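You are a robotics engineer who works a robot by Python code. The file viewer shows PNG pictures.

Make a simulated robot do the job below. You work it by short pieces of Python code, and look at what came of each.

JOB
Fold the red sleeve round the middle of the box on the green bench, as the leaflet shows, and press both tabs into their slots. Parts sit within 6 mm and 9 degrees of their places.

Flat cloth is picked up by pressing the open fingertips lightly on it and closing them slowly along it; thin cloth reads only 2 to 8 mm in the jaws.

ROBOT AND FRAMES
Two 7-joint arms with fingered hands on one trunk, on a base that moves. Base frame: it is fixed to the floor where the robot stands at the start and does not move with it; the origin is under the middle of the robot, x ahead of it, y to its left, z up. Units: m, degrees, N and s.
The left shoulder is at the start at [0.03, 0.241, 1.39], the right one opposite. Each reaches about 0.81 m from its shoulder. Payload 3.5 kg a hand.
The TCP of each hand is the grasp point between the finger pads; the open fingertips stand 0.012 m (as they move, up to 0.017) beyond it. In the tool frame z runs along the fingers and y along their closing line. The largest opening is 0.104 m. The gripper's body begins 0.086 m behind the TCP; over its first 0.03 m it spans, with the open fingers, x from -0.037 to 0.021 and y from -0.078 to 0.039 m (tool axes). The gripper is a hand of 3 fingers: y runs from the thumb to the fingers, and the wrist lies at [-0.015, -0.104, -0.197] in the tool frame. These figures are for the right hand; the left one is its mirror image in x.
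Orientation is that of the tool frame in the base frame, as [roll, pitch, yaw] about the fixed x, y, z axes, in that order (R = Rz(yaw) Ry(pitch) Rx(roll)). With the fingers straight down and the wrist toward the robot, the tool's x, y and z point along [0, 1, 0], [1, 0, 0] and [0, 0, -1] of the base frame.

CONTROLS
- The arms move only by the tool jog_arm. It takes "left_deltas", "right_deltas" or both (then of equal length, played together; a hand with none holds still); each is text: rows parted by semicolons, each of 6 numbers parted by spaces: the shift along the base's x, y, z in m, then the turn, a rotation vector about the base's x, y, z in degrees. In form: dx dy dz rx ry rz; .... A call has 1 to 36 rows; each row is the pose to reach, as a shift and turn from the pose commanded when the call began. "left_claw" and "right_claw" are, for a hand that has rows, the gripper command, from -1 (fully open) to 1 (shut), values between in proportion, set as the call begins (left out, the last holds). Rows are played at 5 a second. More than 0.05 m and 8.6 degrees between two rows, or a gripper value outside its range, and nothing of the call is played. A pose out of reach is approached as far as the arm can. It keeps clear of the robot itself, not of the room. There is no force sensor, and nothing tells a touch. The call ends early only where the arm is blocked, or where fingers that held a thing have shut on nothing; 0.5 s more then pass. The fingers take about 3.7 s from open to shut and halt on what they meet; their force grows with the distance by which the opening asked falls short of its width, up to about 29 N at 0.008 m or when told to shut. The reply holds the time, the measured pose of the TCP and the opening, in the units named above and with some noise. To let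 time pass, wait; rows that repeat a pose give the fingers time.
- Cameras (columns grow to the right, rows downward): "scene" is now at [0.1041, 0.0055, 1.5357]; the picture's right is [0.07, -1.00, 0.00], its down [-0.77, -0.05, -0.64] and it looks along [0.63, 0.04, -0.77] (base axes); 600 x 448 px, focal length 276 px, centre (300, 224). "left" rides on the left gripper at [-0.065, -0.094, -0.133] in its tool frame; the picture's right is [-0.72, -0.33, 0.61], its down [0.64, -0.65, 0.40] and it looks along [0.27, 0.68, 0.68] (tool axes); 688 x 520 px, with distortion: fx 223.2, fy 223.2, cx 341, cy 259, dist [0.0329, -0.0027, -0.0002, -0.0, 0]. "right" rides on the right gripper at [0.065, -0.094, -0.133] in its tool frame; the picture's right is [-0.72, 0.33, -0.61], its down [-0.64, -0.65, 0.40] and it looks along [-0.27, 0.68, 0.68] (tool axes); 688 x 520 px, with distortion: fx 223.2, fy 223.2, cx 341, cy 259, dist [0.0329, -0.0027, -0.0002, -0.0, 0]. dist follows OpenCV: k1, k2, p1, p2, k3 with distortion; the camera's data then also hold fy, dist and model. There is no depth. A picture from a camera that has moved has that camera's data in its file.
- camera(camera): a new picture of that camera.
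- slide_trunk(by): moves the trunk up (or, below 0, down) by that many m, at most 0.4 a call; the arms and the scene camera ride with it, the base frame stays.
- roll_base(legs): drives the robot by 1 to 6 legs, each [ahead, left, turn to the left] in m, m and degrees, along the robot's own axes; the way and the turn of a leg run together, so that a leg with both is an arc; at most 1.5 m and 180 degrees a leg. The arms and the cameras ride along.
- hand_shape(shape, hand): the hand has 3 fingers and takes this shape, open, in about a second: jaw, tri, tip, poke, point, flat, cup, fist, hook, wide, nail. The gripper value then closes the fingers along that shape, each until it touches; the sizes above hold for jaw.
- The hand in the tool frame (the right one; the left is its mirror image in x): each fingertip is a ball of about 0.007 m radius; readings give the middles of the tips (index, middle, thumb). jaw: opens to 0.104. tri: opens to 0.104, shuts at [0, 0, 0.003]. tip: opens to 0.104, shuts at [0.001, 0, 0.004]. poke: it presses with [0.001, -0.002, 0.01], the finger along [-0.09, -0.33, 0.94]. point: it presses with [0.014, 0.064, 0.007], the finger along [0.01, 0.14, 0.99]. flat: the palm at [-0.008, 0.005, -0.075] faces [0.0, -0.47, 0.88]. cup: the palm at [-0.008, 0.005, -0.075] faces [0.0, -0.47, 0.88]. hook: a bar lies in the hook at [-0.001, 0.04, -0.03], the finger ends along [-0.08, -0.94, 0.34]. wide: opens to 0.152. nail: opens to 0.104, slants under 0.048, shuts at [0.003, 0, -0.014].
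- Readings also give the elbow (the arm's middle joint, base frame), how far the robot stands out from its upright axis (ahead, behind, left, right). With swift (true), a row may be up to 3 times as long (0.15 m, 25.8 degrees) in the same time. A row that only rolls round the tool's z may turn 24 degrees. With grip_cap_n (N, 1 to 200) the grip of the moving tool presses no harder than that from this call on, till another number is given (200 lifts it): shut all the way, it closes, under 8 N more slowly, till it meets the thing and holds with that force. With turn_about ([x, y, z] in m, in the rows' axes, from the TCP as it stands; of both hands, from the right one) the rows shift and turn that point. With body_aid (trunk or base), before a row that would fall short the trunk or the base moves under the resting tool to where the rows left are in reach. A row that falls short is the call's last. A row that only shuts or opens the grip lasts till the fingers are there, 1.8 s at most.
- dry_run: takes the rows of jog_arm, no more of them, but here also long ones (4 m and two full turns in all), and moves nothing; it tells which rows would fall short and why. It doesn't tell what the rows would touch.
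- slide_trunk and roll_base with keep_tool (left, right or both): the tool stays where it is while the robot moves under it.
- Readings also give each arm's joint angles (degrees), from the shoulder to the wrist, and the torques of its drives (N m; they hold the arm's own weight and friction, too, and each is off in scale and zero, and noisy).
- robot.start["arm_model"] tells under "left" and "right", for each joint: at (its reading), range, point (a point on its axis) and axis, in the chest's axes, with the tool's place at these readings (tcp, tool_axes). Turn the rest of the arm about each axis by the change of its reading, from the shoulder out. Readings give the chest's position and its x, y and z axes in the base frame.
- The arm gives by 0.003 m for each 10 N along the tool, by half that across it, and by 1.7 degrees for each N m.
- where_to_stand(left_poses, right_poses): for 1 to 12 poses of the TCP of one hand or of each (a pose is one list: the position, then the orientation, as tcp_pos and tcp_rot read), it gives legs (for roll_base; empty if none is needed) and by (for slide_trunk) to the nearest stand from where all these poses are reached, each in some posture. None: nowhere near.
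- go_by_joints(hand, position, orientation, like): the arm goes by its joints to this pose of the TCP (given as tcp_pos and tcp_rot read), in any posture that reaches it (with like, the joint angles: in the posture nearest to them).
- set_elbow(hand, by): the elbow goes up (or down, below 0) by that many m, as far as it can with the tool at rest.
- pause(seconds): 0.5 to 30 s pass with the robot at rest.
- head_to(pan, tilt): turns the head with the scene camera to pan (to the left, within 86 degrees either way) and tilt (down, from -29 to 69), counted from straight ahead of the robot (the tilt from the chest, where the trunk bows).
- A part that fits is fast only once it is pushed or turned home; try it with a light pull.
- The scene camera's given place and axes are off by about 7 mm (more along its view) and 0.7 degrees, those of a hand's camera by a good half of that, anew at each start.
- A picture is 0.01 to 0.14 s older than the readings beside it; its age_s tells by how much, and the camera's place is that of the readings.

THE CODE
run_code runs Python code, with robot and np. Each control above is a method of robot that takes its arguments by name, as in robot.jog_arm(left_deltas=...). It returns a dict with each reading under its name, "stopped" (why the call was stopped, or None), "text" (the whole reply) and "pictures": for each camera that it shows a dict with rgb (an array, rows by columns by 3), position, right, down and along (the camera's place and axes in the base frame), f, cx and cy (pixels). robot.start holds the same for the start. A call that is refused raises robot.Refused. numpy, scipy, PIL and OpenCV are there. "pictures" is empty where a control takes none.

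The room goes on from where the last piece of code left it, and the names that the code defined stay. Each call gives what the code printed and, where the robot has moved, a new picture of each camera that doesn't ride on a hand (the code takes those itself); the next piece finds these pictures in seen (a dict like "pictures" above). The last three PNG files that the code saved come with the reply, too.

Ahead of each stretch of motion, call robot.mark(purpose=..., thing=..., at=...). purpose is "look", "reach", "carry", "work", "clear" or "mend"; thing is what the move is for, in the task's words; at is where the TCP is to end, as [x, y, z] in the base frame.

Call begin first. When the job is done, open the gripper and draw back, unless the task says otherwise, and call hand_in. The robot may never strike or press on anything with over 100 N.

Request:
begin()

```text
The code runs in /workdir/runs/start0.
time: 0.0
left_tcp_pos: [0.3261, 0.2476, 1.0524]
left_tcp_rot: [-179.9, -0.1, 89.9]
left_width: 0.1037
left_shape: jaw
left_fingertips: [[-0.0064, 0.0585, 0.0031], [0.0109, 0.0588, 0.0043], [0.0, -0.0592, 0.0019]]
left_joint angles: [-10.1, 29.6, -7.9, 143.0, 12.7, -89.1, 27.8]
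left_joint torques: [3.2, 3.28, 2.22, 3.97, -0.23, 0.6, 0.06]
left_elbow: [0.0039, 0.3852, 1.1263]
right_tcp_pos: [0.4687, -0.0612, 1.1116]
right_tcp_rot: [180.0, 0.0, 90.0]
right_width: 0.1034
right_shape: jaw
right_fingertips: [[0.0055, 0.0578, 0.0023], [-0.0107, 0.059, 0.0041], [-0.0002, -0.0591, 0.0024]]
right_joint angles: [36.3, 7.2, -40.5, 109.7, 4.1, -103.3, 41.8]
right_joint torques: [9.07, -2.36, 2.76, 3.23, -0.29, 0.45, -0.17]
right_elbow: [0.2188, -0.2588, 1.1541]
trunk travel left (down, up): [-0.485, 0.269]
robot x, y, heading: [0.0005, 0.0021, -0.1]
stands out: [0.545, 0.24, 0.454, 0.327]
chest position: [0.0098, 0.0005, 1.3916]
chest axes: [[0.9996, 0.0, -0.027], [0.0, 1.0, 0.0], [0.027, 0.0, 0.9996]]
head pan, tilt: [3.8, 50.5]
at 0 s; pictures: scene
```

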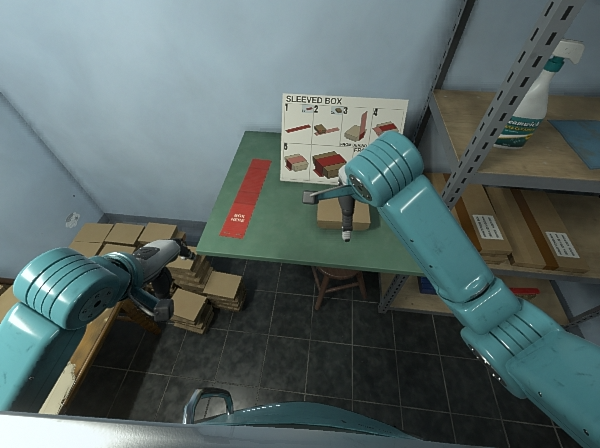

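```python
from PIL import Image
import cv2
print(robot.start.keys())
print(robot.start['arm_model'])
def save(p,name,scale=1,crop=None):
    im=Image.fromarray(p['rgb'])
    if crop: im=im.crop(crop)
    im=im.resize((int(im.width*scale),int(im.height*scale)),Image.LANCZOS)
    im.save(name)
pics={}
for c in ['scene','left','right']:
    r=robot.camera(camera=c)
    pics[c]=r['pictures'][c]
    print({k:v for k,v in pics[c].items() if k!='rgb'})
save(pics['scene'],'s.png',5,(190,80,440,290))
save(pics['left'],'l.png',1.5)
save(pics['right'],'r.png',2)
```

```text
dict_keys(['stopped', 'text', 'time', 'left_tcp_pos', 'left_tcp_rot', 'left_width', 'left_shape', 'left_fingertips', 'left_joint angles', 'left_joint torques', 'left_elbow', 'right_tcp_pos', 'right_tcp_rot', 'right_width', 'right_shape', 'right_fingertips', 'right_joint angles', 'right_joint torques', 'right_elbow', 'trunk travel left (down, up)', 'robot x, y, heading', 'stands out', 'chest position', 'chest axes', 'head pan, tilt', 'pictures', 'arm_model'])
{'left': {'at': [-10.06, 29.55, -7.87, 142.99, 12.73, -89.14, 27.76], 'range': [[-66.0, 170.0], [-23.0, 147.0], [-147.0, 147.0], [2.0, 144.0], [-164.0, 164.0], [-115.0, 115.0], [-172.0, 172.0]], 'point': [[0.02, 0.1735, 0.0], [0.02, 0.2405, 0.0], [0.0062, 0.2851, -0.0775], [0.0018, 0.3859, -0.2652], [0.0838, 0.3502, -0.2374], [0.2166, 0.262, -0.1352], [0.2509, 0.262, -0.1783]], 'axis': [[0.0, -1.0, 0.0], [0.9846, 0.0, -0.1747], [0.152, -0.4932, 0.8565], [-0.2202, -0.8617, -0.4572], [-0.7013, 0.4656, -0.5398], [-0.3642, -0.885, -0.2902], [-0.6232, 0.0, 0.7821]], 'slides': [False, False, False, False, False, False, False], 'tcp': [0.3263, 0.2469, -0.3296], 'tool_axes': [[0.0, 1.0, 0.0], [0.9996, 0.0, 0.0271], [0.0271, 0.0, -0.9996]]}, 'right': {'at': [36.32,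 7.16, -40.51, 109.71, 4.11, -103.34, 41.79], 'range': [[-66.0, 170.0], [-23.0, 147.0], [-147.0, 147.0], [2.0, 144.0], [-164.0, 164.0], [-115.0, 115.0], [-172.0, 172.0]], 'point': [[0.02, -0.1735, 0.0], [0.02, -0.2405, 0.0], [0.0732, -0.2518, -0.0723], [0.2162, -0.2596, -0.23], [0.2763, -0.1989, -0.1916], [0.3565, -0.0761, -0.072], [0.3907, -0.0761, -0.115]], 'axis': [[0.0, -1.0, 0.0], [-0.8057, 0.0, -0.5923], [0.5877, -0.1247, -0.7994], [0.4672, -0.7544, 0.4611], [0.4237, 0.6488, 0.6321], [0.5217, -0.7452, 0.4153], [0.6228, 0.0, -0.7824]], 'slides': [False, False, False, False, False, False, False], 'tcp': [0.4661, -0.061, -0.2664], 'tool_axes': [[-0.0005, 1.0, -0.0003], [0.9996, 0.0005, 0.0265], [0.0265, -0.0003, -0.9996]]}}
{'position': array([0.1041, 0.0055, 1.5357]), 'right': array([ 0.0662, -0.9978,  0.    ]), 'down': array([-0.7704, -0.0511, -0.6355]), 'along': array([ 0.6341,  0.0421, -0.7721]), 'f': 276.5, 'cx': 300.0, 'cy': 224.0, 'age_s': 0.12}
{'position': array([0.2322, 0.1806, 1.1855]), 'right': array([-0.3262, -0.7191, -0.6136]), 'down': array([-0.6525,  0.6409, -0.4043]), 'along': array([ 0.684 ,  0.2686, -0.6782]), 'f': 223.2, 'cx': 341.0, 'cy': 259.0, 'fy': 223.2, 'dist': array([ 0.0329, -0.0027, -0.0002, -0.    ,  0.    ]), 'model': 'radial', 'age_s': 0.121}
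{'position': array([0.3737, 0.0048, 1.2439]), 'right': array([ 0.3267, -0.719 ,  0.6134]), 'down': array([-0.6539, -0.6406, -0.4026]), 'along': array([ 0.6824, -0.2696, -0.6794]), 'f': 223.2, 'cx': 341.0, 'cy': 259.0, 'fy': 223.2, 'dist': array([ 0.0329, -0.0027, -0.0002, -0.    ,  0.    ]), 'model': 'radial', 'age_s': 0.109}
at 0 s; pictures: s.png, l.png, r.png
```

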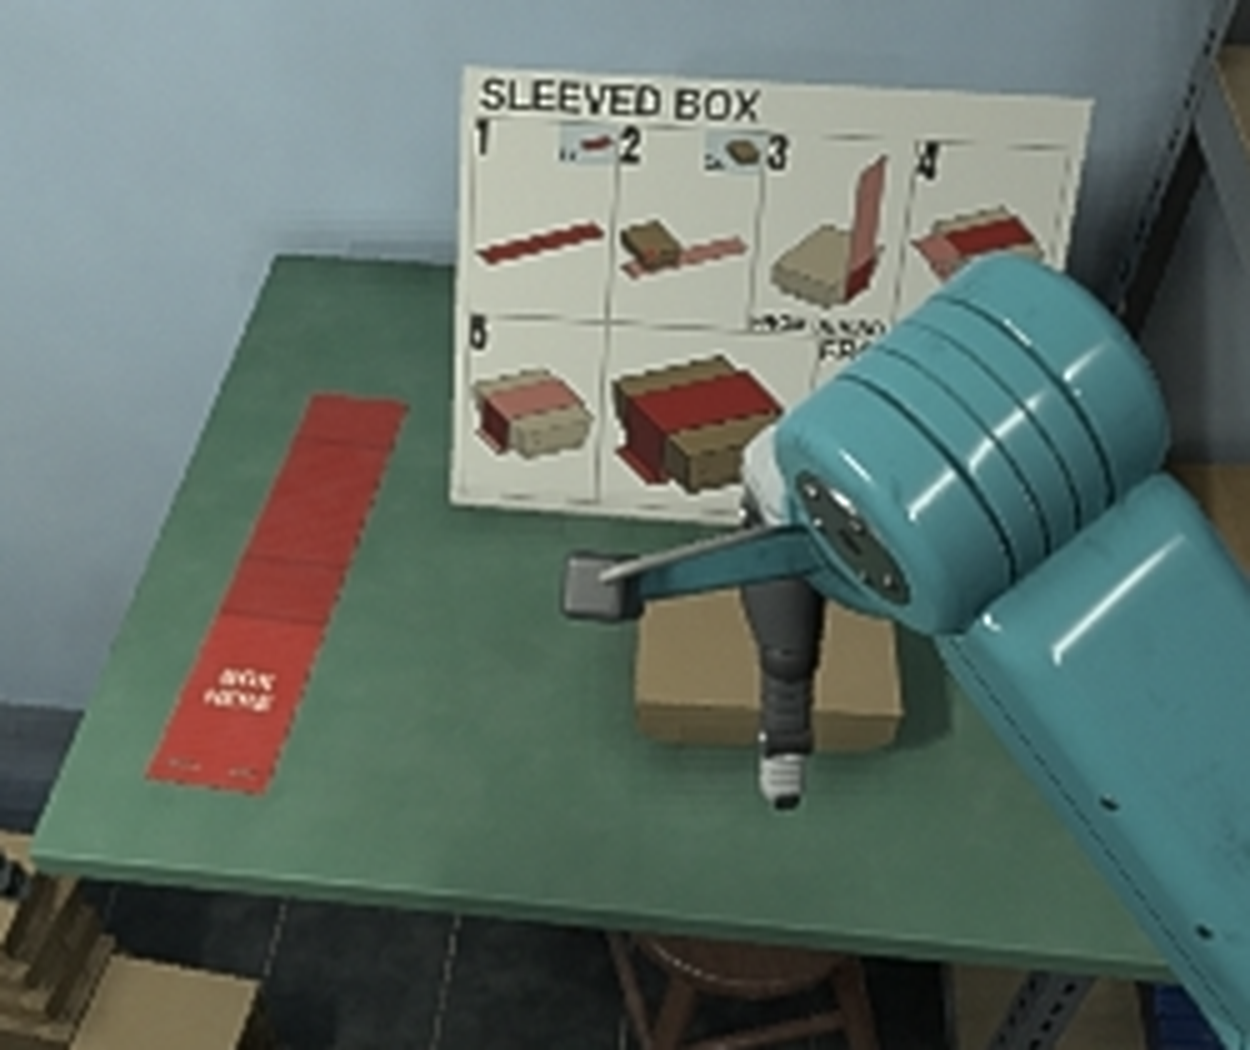

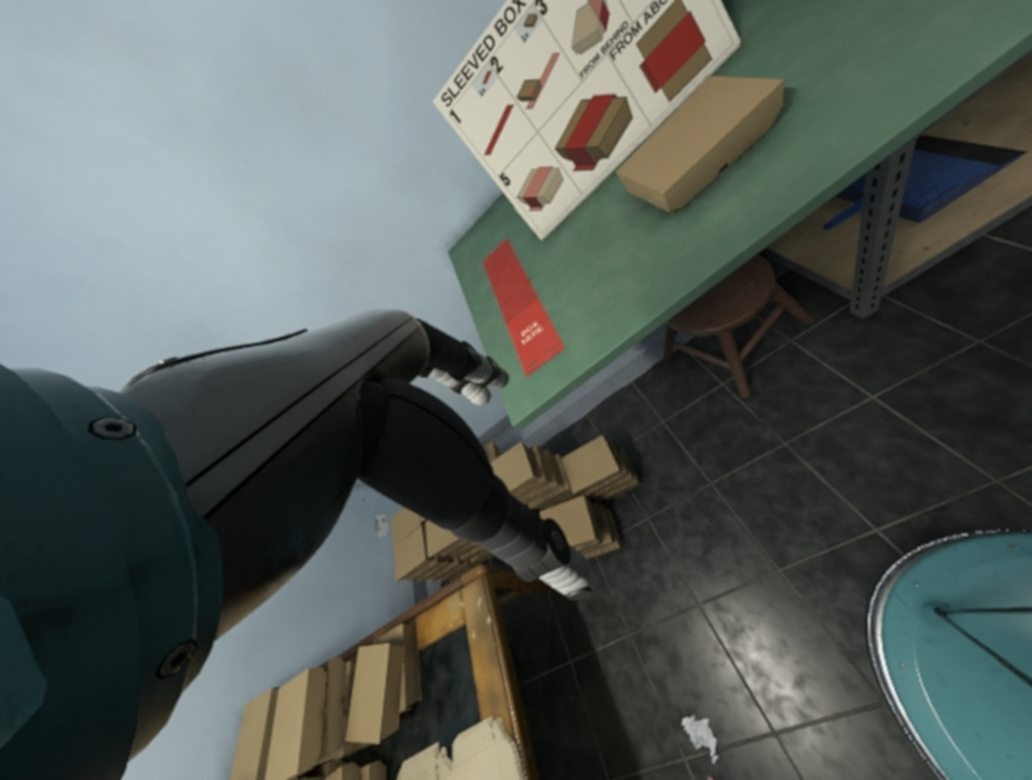

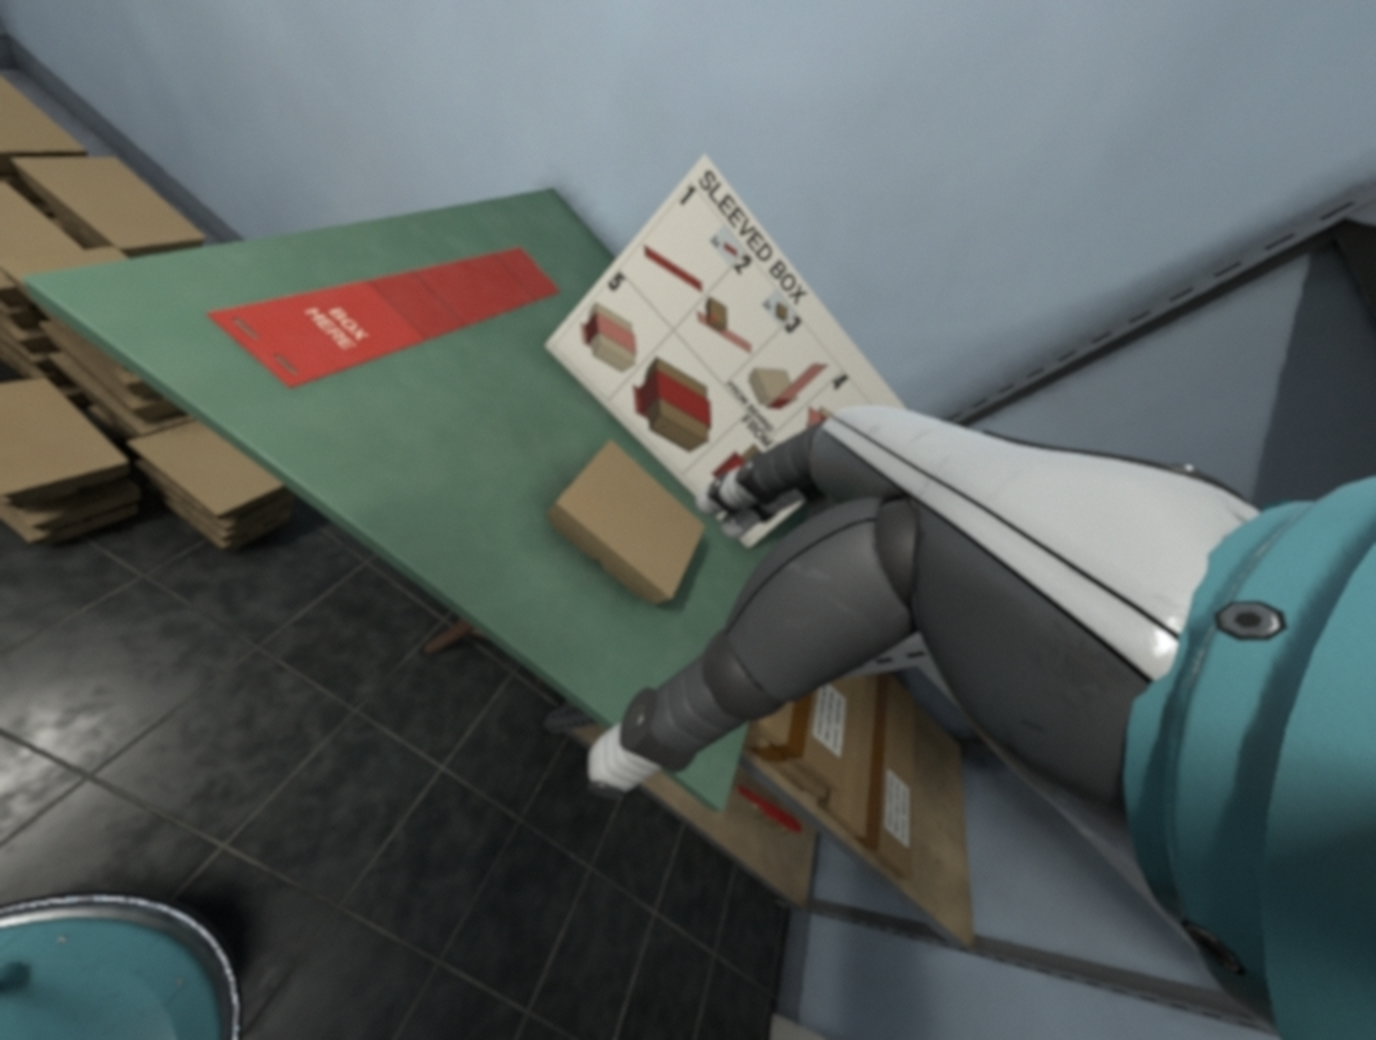

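```python
def grab(c,n=6):
    ps=[robot.camera(camera=c)['pictures'][c] for i in range(n)]
    p=dict(ps[-1]); p['rgb']=np.clip(np.mean([q['rgb'].astype(float) for q in ps],0)+.5,0,255).astype(np.uint8)
    for k in ['position','right','down','along']:
        p[k]=np.mean([q[k] for q in ps],0)
    return p
P0={c:grab(c) for c in ['scene','left','right']}
def ray(p,u,v):
    if 'dist' in p:
        K=np.array([[p['f'],0,p['cx']],[0,p['fy'],p['cy']],[0,0,1]])
        x,y=cv2.undistortPoints(np.array([[[u,v]]],float),K,np.array(p['dist']))[0,0]
    else: x,y=(u-p['cx'])/p['f'],(v-p['cy'])/p['f']
    d=p['right']*x+p['down']*y+p['along']
    return np.array(p['position']),d/np.linalg.norm(d)
def proj(p,X):
    X=np.atleast_2d(np.array(X,float))-p['position']
    z=X@p['along']; x=X@p['right']/z; y=X@p['down']/z
    if 'dist' in p:
        k1,k2,p1,p2,k3=p['dist']; r2=x*x+y*y; s=1+k1*r2+k2*r2**2+k3*r2**3
        x,y=x*s+2*p1*x*y+p2*(r2+2*x*x), y*s+p1*(r2+2*y*y)+2*p2*x*y
    return np.stack([p['f']*x+p['cx'],p['f']*y+p['cy']],1)
def onz(p,u,v,z):
    o,d=ray(p,u,v); return o+d*(z-o[2])/d[2]
def tri(*obs):
    A=np.zeros((3,3));b=np.zeros(3);rs=[ray(*o) for o in obs]
    for o,d in rs:
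        M=np.eye(3)-np.outer(d,d);A+=M;b+=M@o
    X=np.linalg.solve(A,b)
    return X,[np.linalg.norm(np.cross(X-o,d)) for o,d in rs]
save(P0['left'],'l.png',5,(280,0,540,270))
save(P0['right'],'r.png',6,(260,65,470,310))
save(P0['right'],'r2.png',7,(95,110,290,205))
```

```text
at 0 s; pictures: l.png, r.png, r2.png
```

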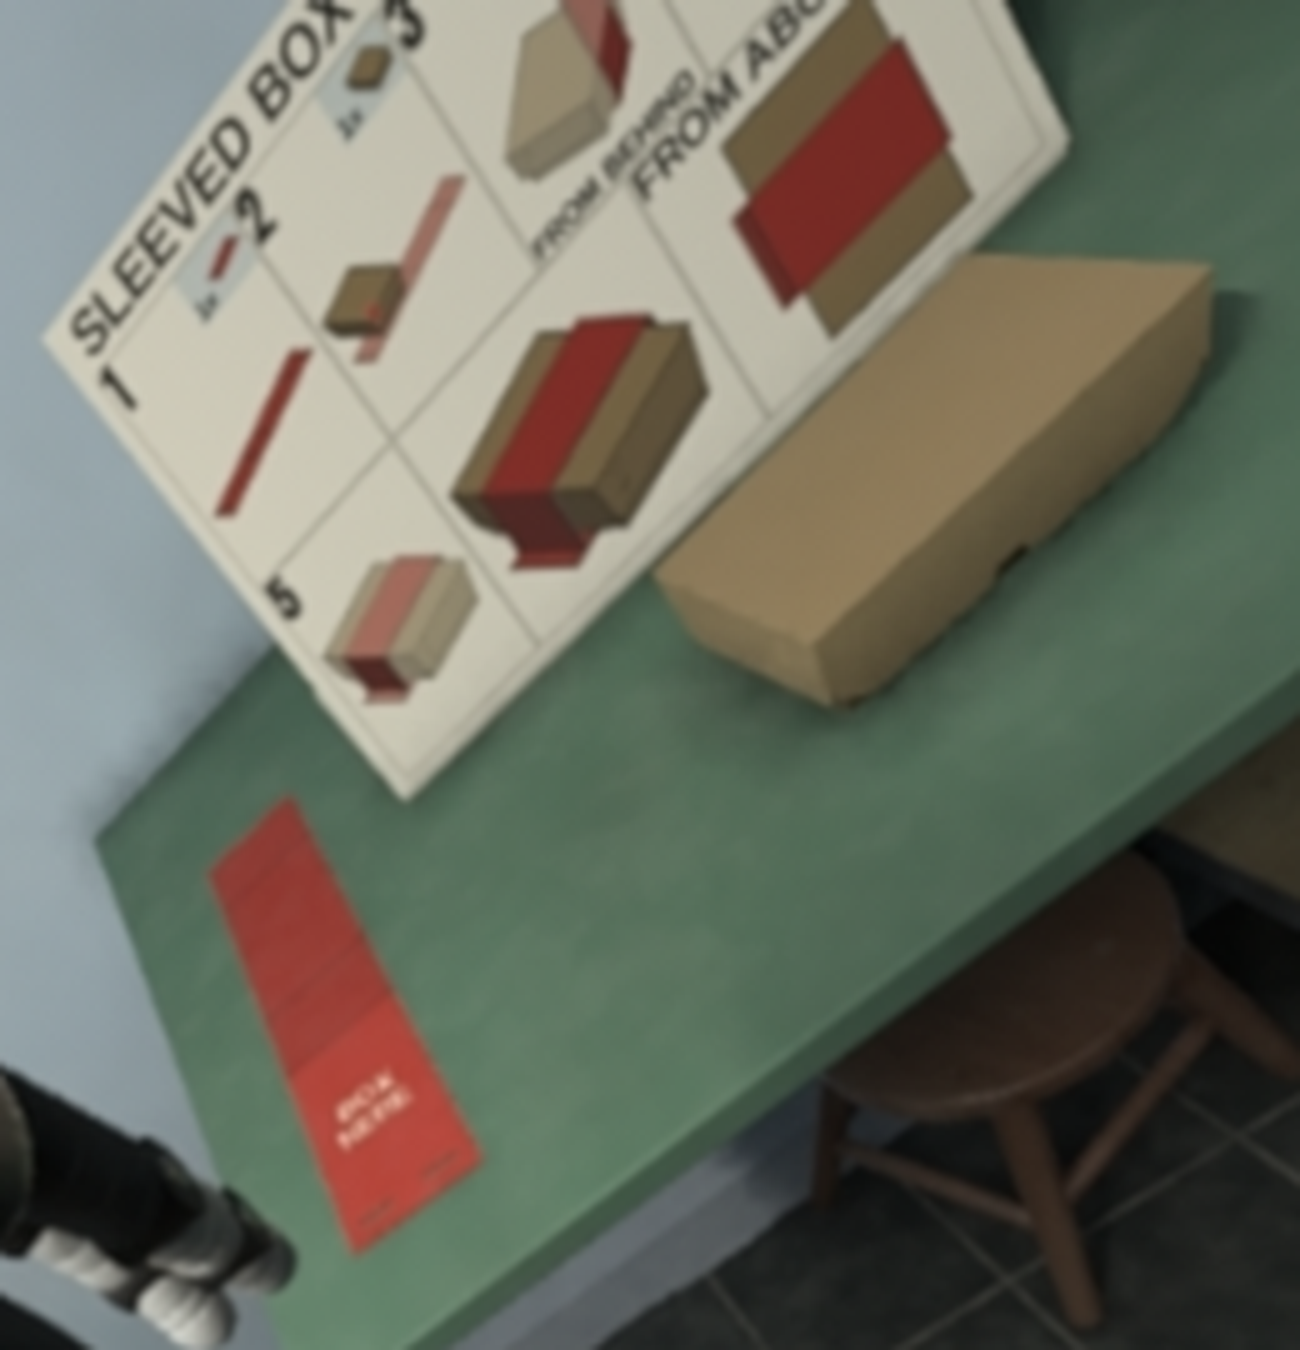

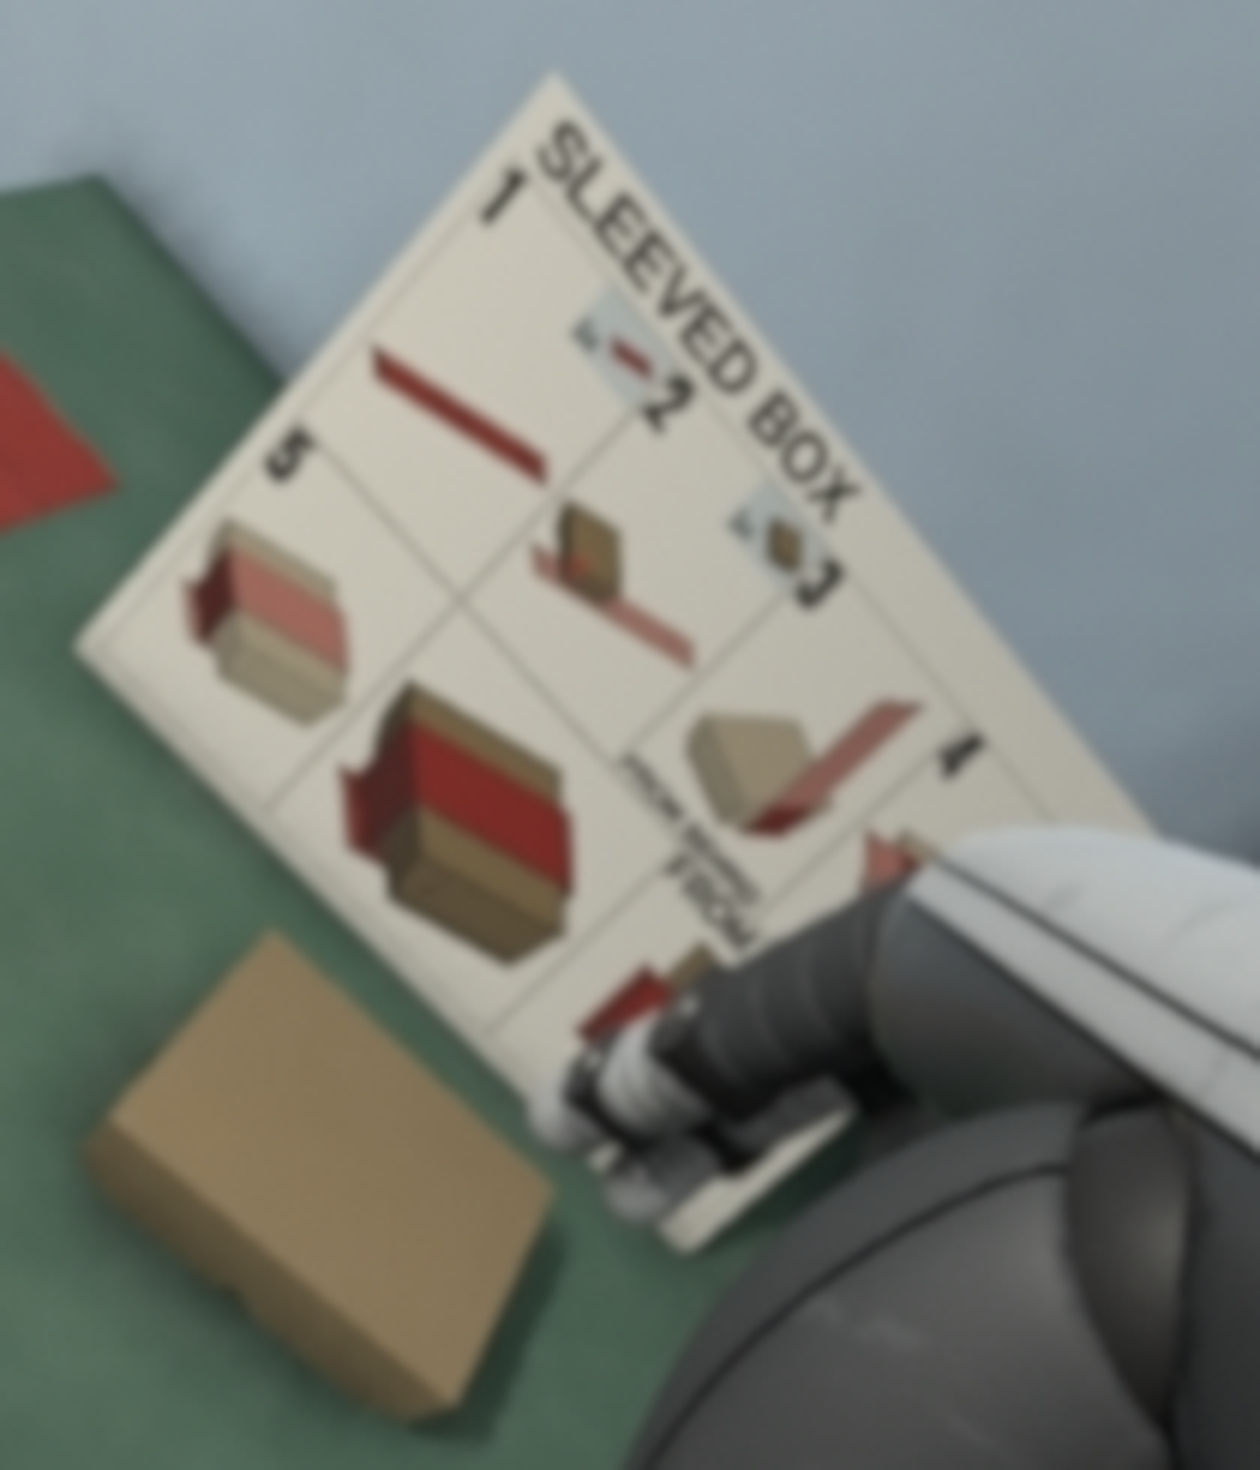

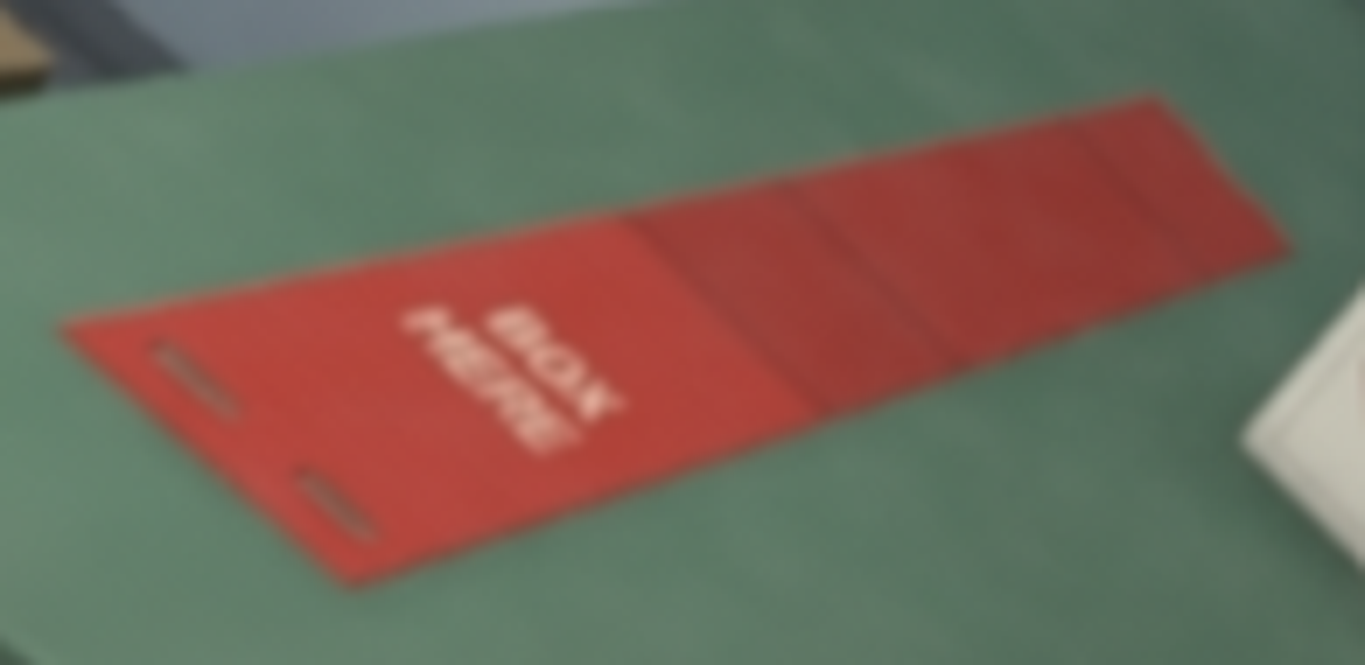

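```python
np.set_printoptions(precision=4,suppress=True,linewidth=150)
S,L,R=P0['scene'],P0['left'],P0['right']
s_=lambda u,v:(S,190+u/5,80+v/5)
l_=lambda u,v:(L,280+u/5,v/5)
r_=lambda u,v:(R,260+u/6,65+v/6)
r2_=lambda u,v:(R,95+u/7,110+v/7)
rf=lambda u,v:(R,u/2,v/2)
obs={'nl':[s_(146,779),r2_(57,327),l_(356,1256)],
'nr':[s_(266,794),r2_(353,590),l_(485,1161)],
'fl':[s_(313,394),r2_(1157,93),l_(207,876)],
'fr':[s_(409,402),r2_(1297,251),l_(291,795)],
'c1l':[s_(219,615),r2_(625,214),l_(288,1078)],
'c1r':[s_(327,626),r2_(825,414),l_(390,992)],
'box_nl':[s_(636,703),r_(108,1117),l_(815,642)],
'box_nr':[s_(902,716),r_(456,1403),l_(1215,265)],
'box_fl':[r_(272,927),l_(655,573)],
'box_fr':[r_(555,1188),l_(972,253)],
'box_nl_b':[s_(650,742),r_(82,1155),l_(840,712)],
'leaf_bl':[s_(450,503),r_(72,648),l_(406,802)],
'leaf_tl':[s_(464,66),r_(553,68),l_(40,338)],
'leaf_br':[r_(688,1256),l_(1072,143)],
'bench_fl':[s_(276,254),r_(100,175),l_(94,840)],
'bench_nl':[s_(32,853),rf(20,277)],
}
for k,o in obs.items():
    X,e=tri(*o);print(k,X,np.array(e))
save(S,'s.png',9,(205,145,290,250))
```

```text
nl [0.6321 0.3064 0.7933] [0.011  0.0048 0.0066]
nr [0.6226 0.2244 0.7939] [0.0123 0.0055 0.0069]
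fl [1.0655 0.2691 0.7778] [0.0134 0.0071 0.0096]
fr [1.054  0.1831 0.7796] [0.0155 0.0081 0.0105]
c1l [0.7893 0.2914 0.7879] [0.0115 0.0059 0.007 ]
c1r [0.78   0.2112 0.789 ] [0.0126 0.0068 0.0069]
box_nl [ 0.6679 -0.0156  0.8507] [0.0133 0.0052 0.0082]
box_nr [ 0.6674 -0.1843  0.8503] [0.0142 0.0053 0.0089]
box_fl [ 0.7918 -0.0201  0.8456] [0.0022 0.0022]
box_fr [ 0.7924 -0.1913  0.8425] [0.0025 0.0025]
box_nl_b [ 0.6832 -0.0234  0.7975] [0.0096 0.0045 0.0065]
leaf_bl [0.9179 0.1319 0.7876] [0.016  0.0079 0.0096]
leaf_tl [1.0866 0.1244 1.0597] [0.0124 0.0062 0.0106]
leaf_br [ 0.8815 -0.308   0.7887] [0.0008 0.0008]
bench_fl [1.2835 0.3417 0.7739] [0.0157 0.009  0.0118]
bench_nl [0.5617 0.3571 0.8112] [0.0076 0.0076]
at 0 s; pictures: s.png
```

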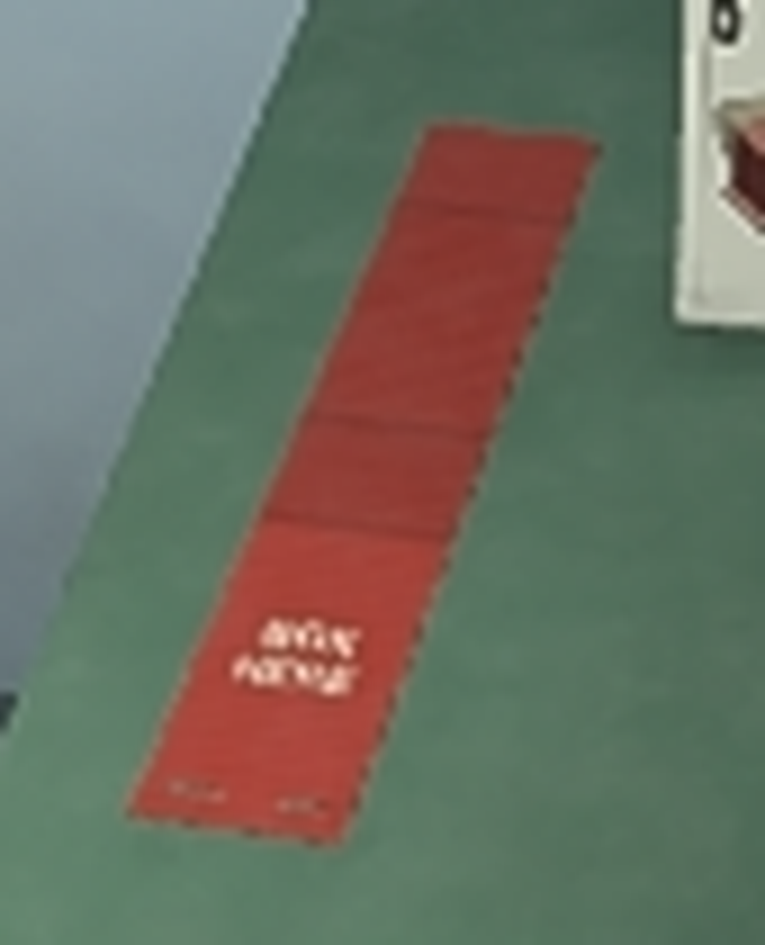

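```python
from scipy.optimize import least_squares
from scipy.spatial.transform import Rotation as Rot
for c in P0: P0[c]['cam']=c
CAL={c:np.zeros(6) for c in ['scene','left','right']}
def cor(p,cal=None):
    x=(cal or CAL)[p['cam']]
    M=np.stack([p['right'],p['down'],p['along']],1)
    U,_,Vt=np.linalg.svd(M);M=U@Vt
    M2=M@Rot.from_rotvec(x[3:]).as_matrix()
    q=dict(p);q['position']=p['position']+M@x[:3];q['right'],q['down'],q['along']=M2.T
    return q
def BA(obs,planes,extra=None,sig=0.5):
    names=list(obs); X0=np.array([tri(*obs[k])[0] if len(obs[k])>1 else onz(*obs[k][0],0.8) for k in names])
    cams=['scene','left','right']
    sg={'scene':np.r_[.004,.004,.007,[np.radians(.5)]*3],'left':np.r_[.0025,.0025,.004,[np.radians(.3)]*3]};sg['right']=sg['left']
    def unpack(x):
        cal={c:x[6*i:6*i+6] for i,c in enumerate(cams)}
        zs=x[18:18+len(planes)];X=dict(zip(names,x[18+len(planes):].reshape(-1,3)))
        return cal,zs,X
    def f(x):
        cal,zs,X=unpack(x);r=[]
        for c in cams:r+=list(cal[c]/sg[c])
        cache={}
        for k in names:
            for p,u,v in obs[k]:
                if id(p) not in cache:cache[id(p)]=cor(p,cal)
                r+=list((proj(cache[id(p)],X[k])[0]-[u,v])/sig)
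        for z,pl in zip(zs,planes):
            r+=[(X[k][2]-z)/0.0007 for k in pl]
        if extra:r+=list(extra(X))
        return np.array(r)
    x0=np.r_[np.zeros(18),[np.mean([X0[names.index(k)][2] for k in pl]) for pl in planes],X0.ravel()]
    s=least_squares(f,x0,loss='soft_l1',f_scale=2,x_scale=0.01)
    cov=np.linalg.inv(s.jac.T@s.jac)
    print('cost',s.cost,'sd z',np.sqrt(np.diag(cov))[18:18+len(planes)])
    return unpack(s.x)
s9=lambda u,v:(S,205+u/9,145+v/9)
obs['c2l']=[s9(309,413),r2_(785,180)];obs['c2r']=[s9(492,433),r2_(972,370)]
obs['c3l']=[s9(394,201),r2_(1065,117)];obs['c3r']=[s9(571,221),r2_(1212,285)]
cal,zs,X=BA(obs,[['nl','nr','c1l','c1r','bench_fl','bench_nl','leaf_bl','leaf_br'],['box_nl','box_nr','box_fl','box_fr']])
print(cal,zs)
for k in X:print(k,X[k])
save(L,'l.png',8,(260,200,410,410))
save(R,'r.png',8,(280,200,430,410))
save(S,'s.png',2.5)
```

```text
cost 16.69164069885757 sd z [0.008  0.0066]
{'scene': array([-0.0007,  0.0018,  0.0011, -0.0164,  0.0056,  0.0071]), 'left': array([-0.0016, -0.0002,  0.0004,  0.0002, -0.001 , -0.0046]), 'right': array([0.0006, 0.0012, 0.0011, 0.0032, 0.0011, 0.0001])} [0.7919 0.8459]
nl [0.6284 0.3042 0.7919]
nr [0.6191 0.2226 0.7918]
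fl [1.037  0.2606 0.79  ]
fr [1.0276 0.1777 0.7905]
c1l [0.779  0.2863 0.7919]
c1r [0.7704 0.208  0.7919]
box_nl [ 0.6664 -0.0176  0.8461]
box_nr [ 0.6658 -0.1867  0.8459]
box_fl [ 0.7952 -0.0197  0.8459]
box_fr [ 0.7923 -0.1894  0.8459]
box_nl_b [ 0.6788 -0.0233  0.7974]
leaf_bl [0.9039 0.1287 0.7919]
leaf_tl [1.0541 0.1205 1.0639]
leaf_br [ 0.8831 -0.3059  0.7919]
bench_fl [1.2354 0.3271 0.7918]
bench_nl [0.564  0.3639 0.792 ]
c2l [0.837  0.2778 0.7946]
c2r [0.8394 0.2021 0.7842]
c3l [0.9867 0.269  0.7845]
c3r [0.9801 0.1874 0.7806]
at 0 s; pictures: l.png, r.png, s.png
```

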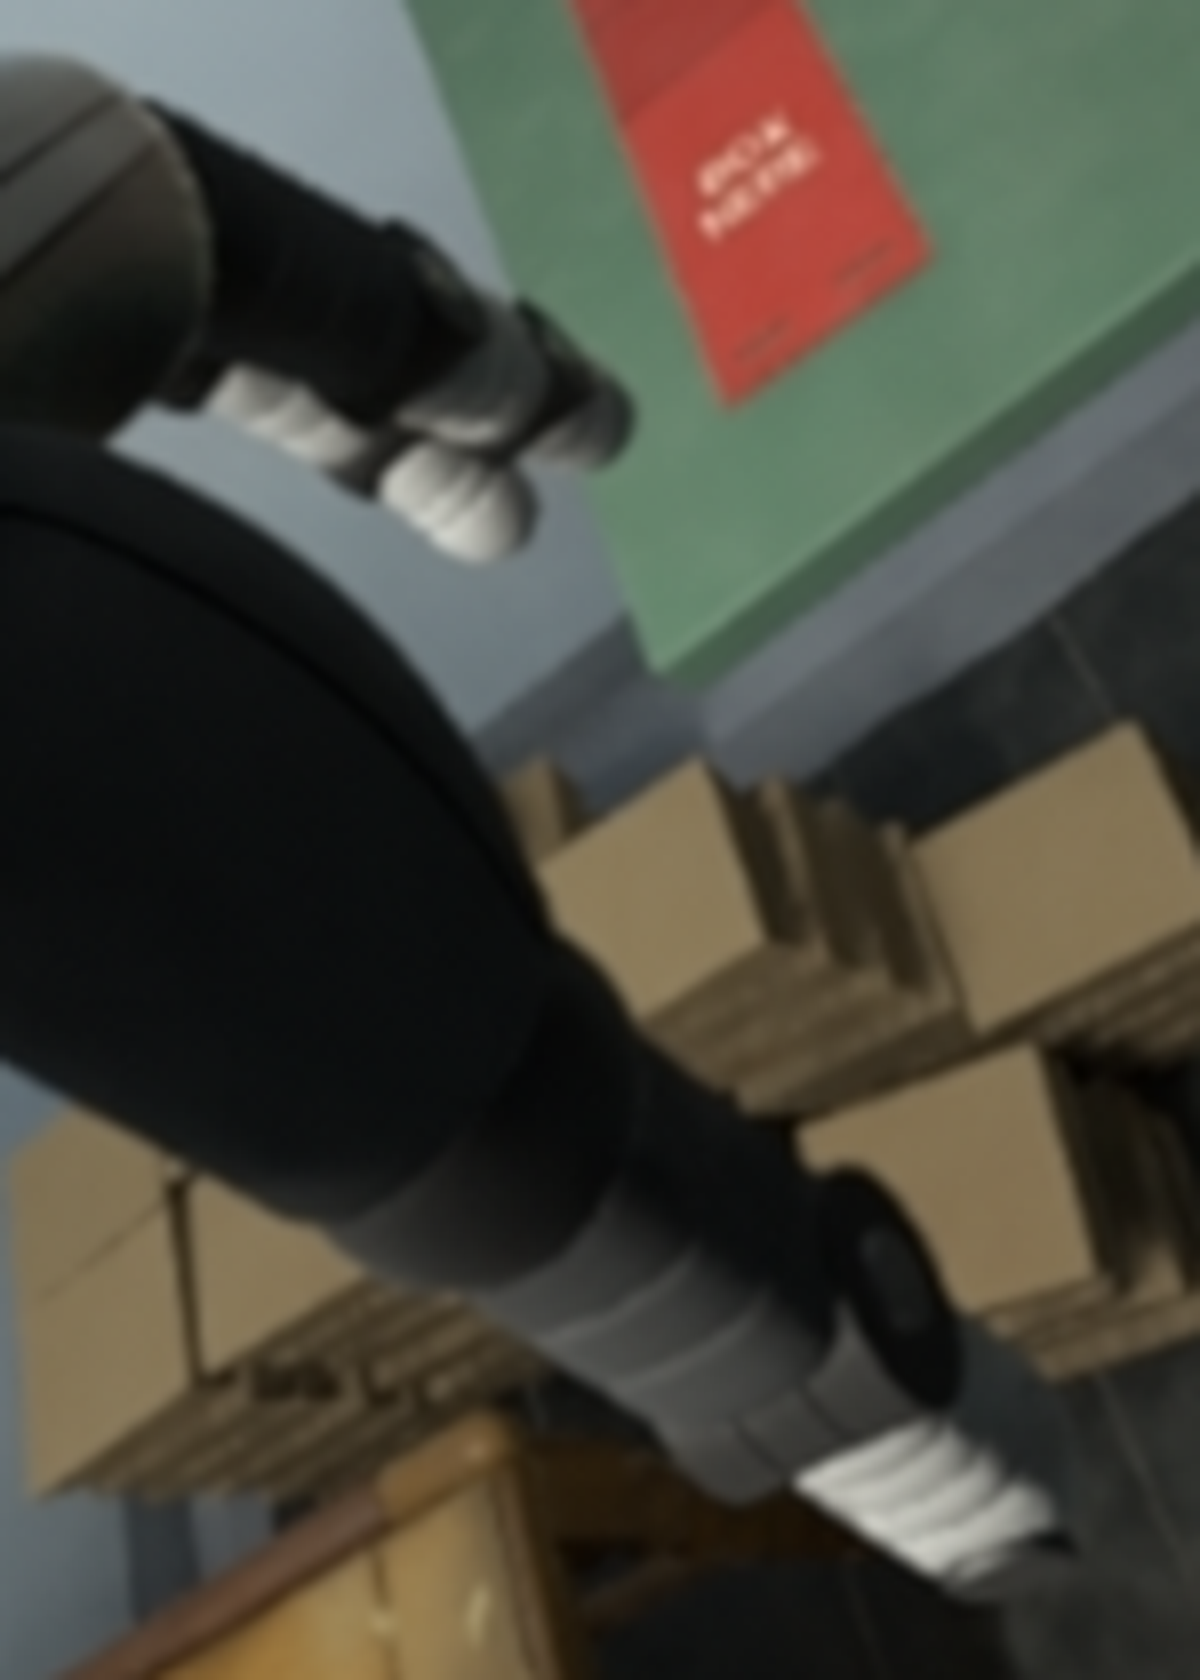

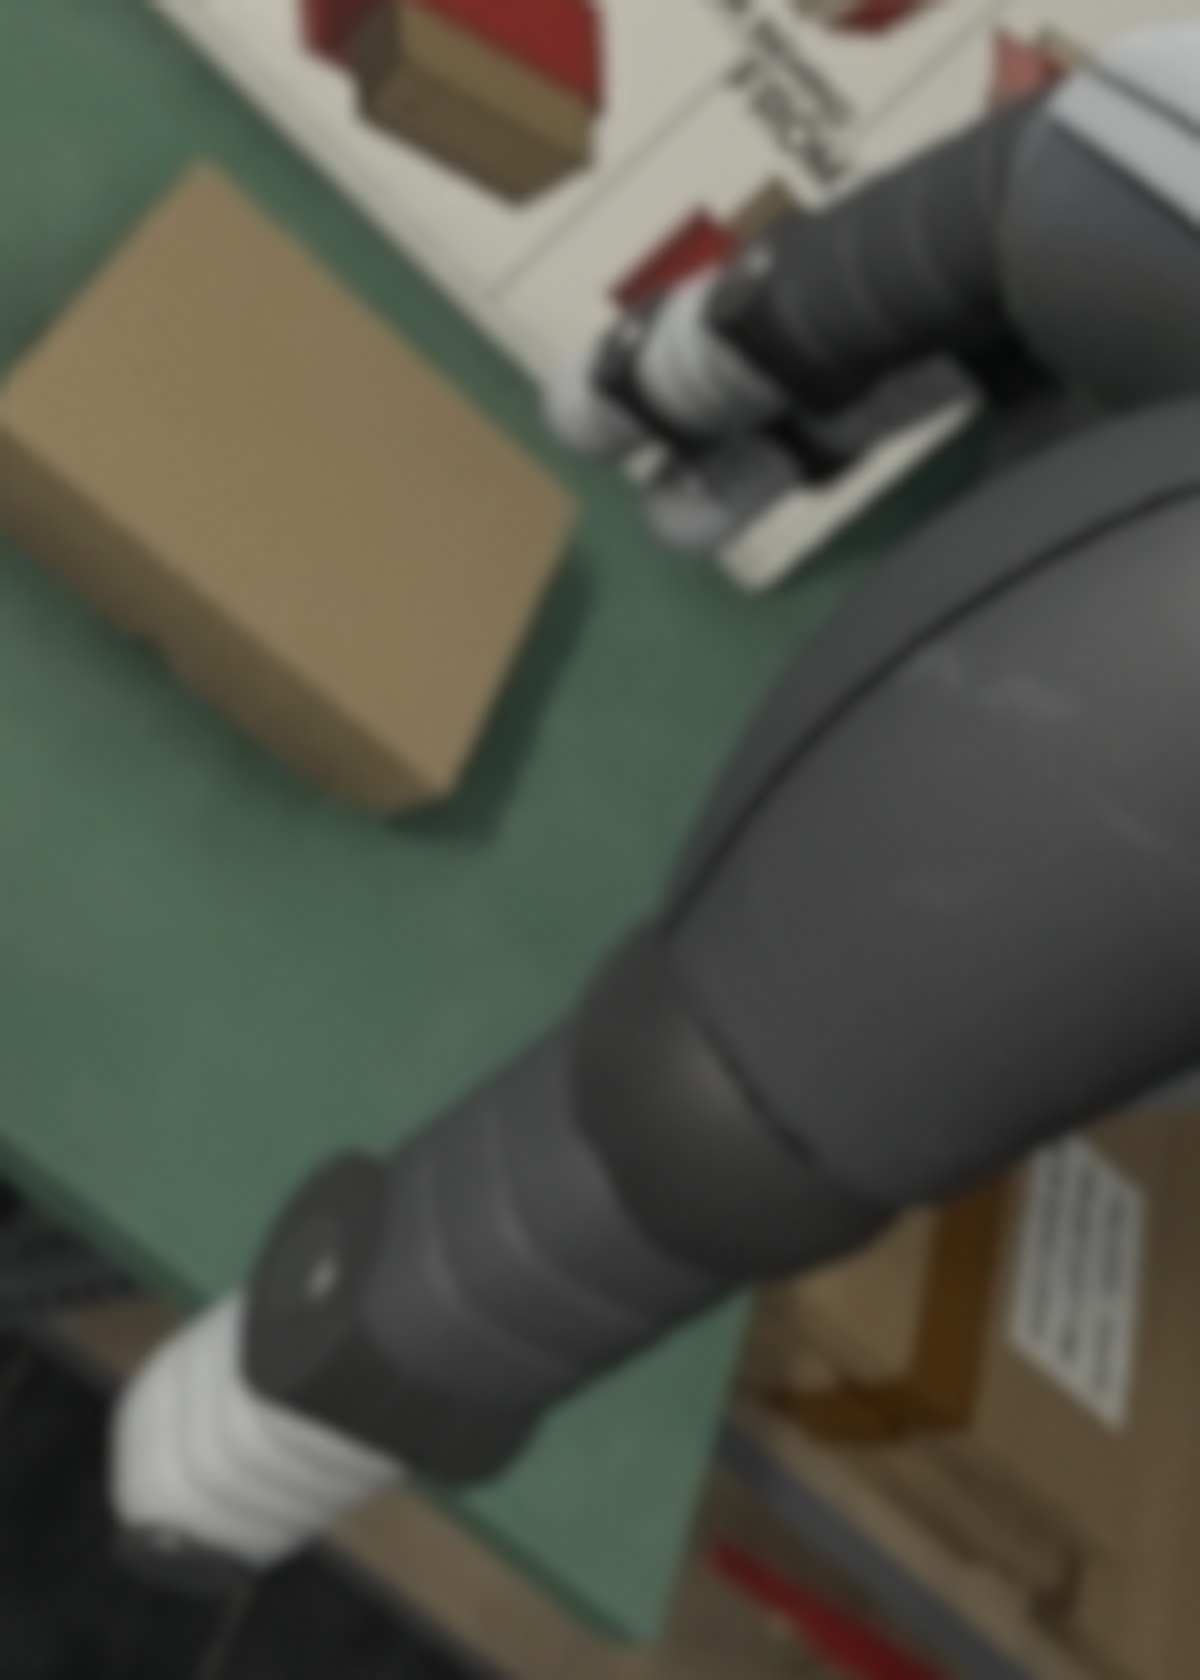

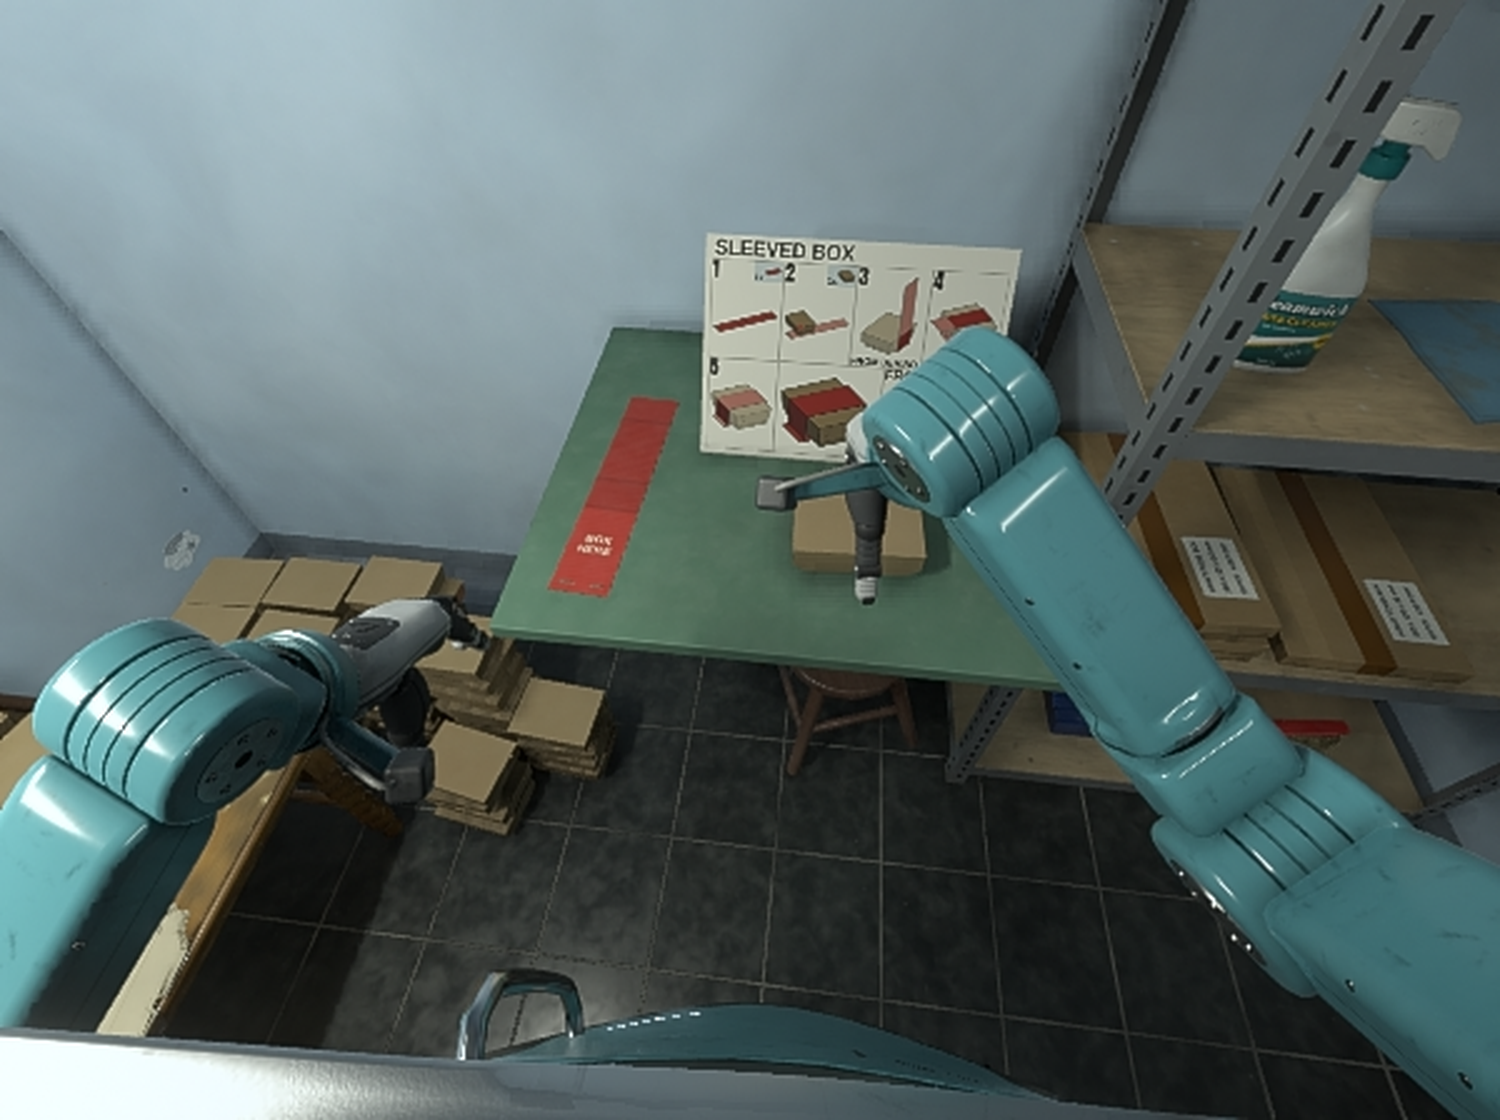

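```python
CAL=cal
Sc,Lc,Rc=cor(S),cor(L),cor(R)
sf=lambda u,v:(Sc,u/2.5,v/2.5)
for n,(u,v,z) in {'floorbox':(510,835,0),'floorbox2':(600,778,0),'stool':(793,773,0),'post':(957,783,0),'post2':(1425,822,0),'woodleg':(398,832,0),'bench_r':(1055,680,.792),'base':(760,1005,.3)}.items():
    print(n,onz(*sf(u,v),z))
print('wood corner',tri((Lc,483/1.5,568/1.5),sf(305,757)))
print('wood edge', [onz(*sf(u,v),z) for u,v in [(305,757),(160,1030)] for z in (0.5,.75,.9)], [onz(Lc,u/1.5,v/1.5,z) for u,v in [(485,568),(530,770)] for z in (0.5,.75,.9)])
print('bench nr',onz(Rc,725/2,808/2,.792))
print('base front', onz(Lc,868/1.5,640/1.5,.25),onz(Lc,900/1.5,555/1.5,.25),onz(Lc,1000/1.5,530/1.5,.25))
print('post', tri(sf(1115,510),(Rc,775/2,850/2)))
def Rm(rpy): return Rot.from_euler('xyz',rpy,degrees=True)
print(robot.where_to_stand(right_poses=[[0.73,-0.10,0.82,180,0,90],[0.715,0.255,0.82,180,0,84]],left_poses=[[1.0,0.22,0.80,180,0,84],[0.62,0.26,0.82,180,0,84],[0.8,0.25,1.05,180,0,84]]))
print(robot.where_to_stand(right_poses=[[0.73,-0.10,0.82,180,0,90],[0.715,0.255,0.82,180,0,84]],left_poses=[[0.95,0.22,0.80,180,0,-6],[0.62,0.26,0.82,180,0,84],[0.8,0.25,1.05,180,0,84]]))
```

```text
floorbox [0.5369 0.549  0.    ]
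floorbox2 [0.6722 0.3795 0.    ]
stool [ 0.7088 -0.057   0.    ]
post [ 0.7068 -0.4269  0.    ]
post2 [ 0.6779 -1.4335  0.    ]
woodleg [0.5292 0.7922 0.    ]
bench_r [ 0.5293 -0.3374  0.792 ]
base [ 0.2282 -0.0016  0.3   ]
wood corner (array([0.4389, 0.5911, 0.68  ]), [np.float64(0.01503831397674639), np.float64(0.015038313976746322)])
wood edge [array([0.4936, 0.7231, 0.5   ]), array([0.3992, 0.5497, 0.75  ]), array([0.3426, 0.4457, 0.9   ]), array([0.1392, 0.7413, 0.5   ]), array([0.1306, 0.5635, 0.75  ]), array([0.1254, 0.4568, 0.9   ])] [array([0.527, 0.721, 0.5  ]), array([0.42  , 0.5246, 0.75  ]), array([0.3557, 0.4067, 0.9   ]), array([0.2021, 0.7342, 0.5   ]), array([0.2134, 0.5329, 0.75  ]), array([0.2202, 0.4122, 0.9   ])]
bench nr [ 0.5268 -0.3807  0.792 ]
base front [0.1658 0.1771 0.25  ] [0.2412 0.0432 0.25  ] [ 0.2205 -0.0805  0.25  ]
post (array([ 0.4511, -0.2137,  1.1091]), [np.float64(0.05728770221358449), np.float64(0.05728770221358449)])
{'stopped': None, 'text': 'legs: [[0.3, 0.375, 0.0], [0.0, 0.0, -30.0]]\nby: -0.2', 'legs': [[0.3, 0.375, 0.0], [0.0, 0.0, -30.0]], 'by': -0.2, 'pictures': {}}
{'stopped': None, 'text': 'legs: None\nby: None', 'legs': None, 'by': None, 'pictures': {}}
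at 0 s; pictures: scene
```

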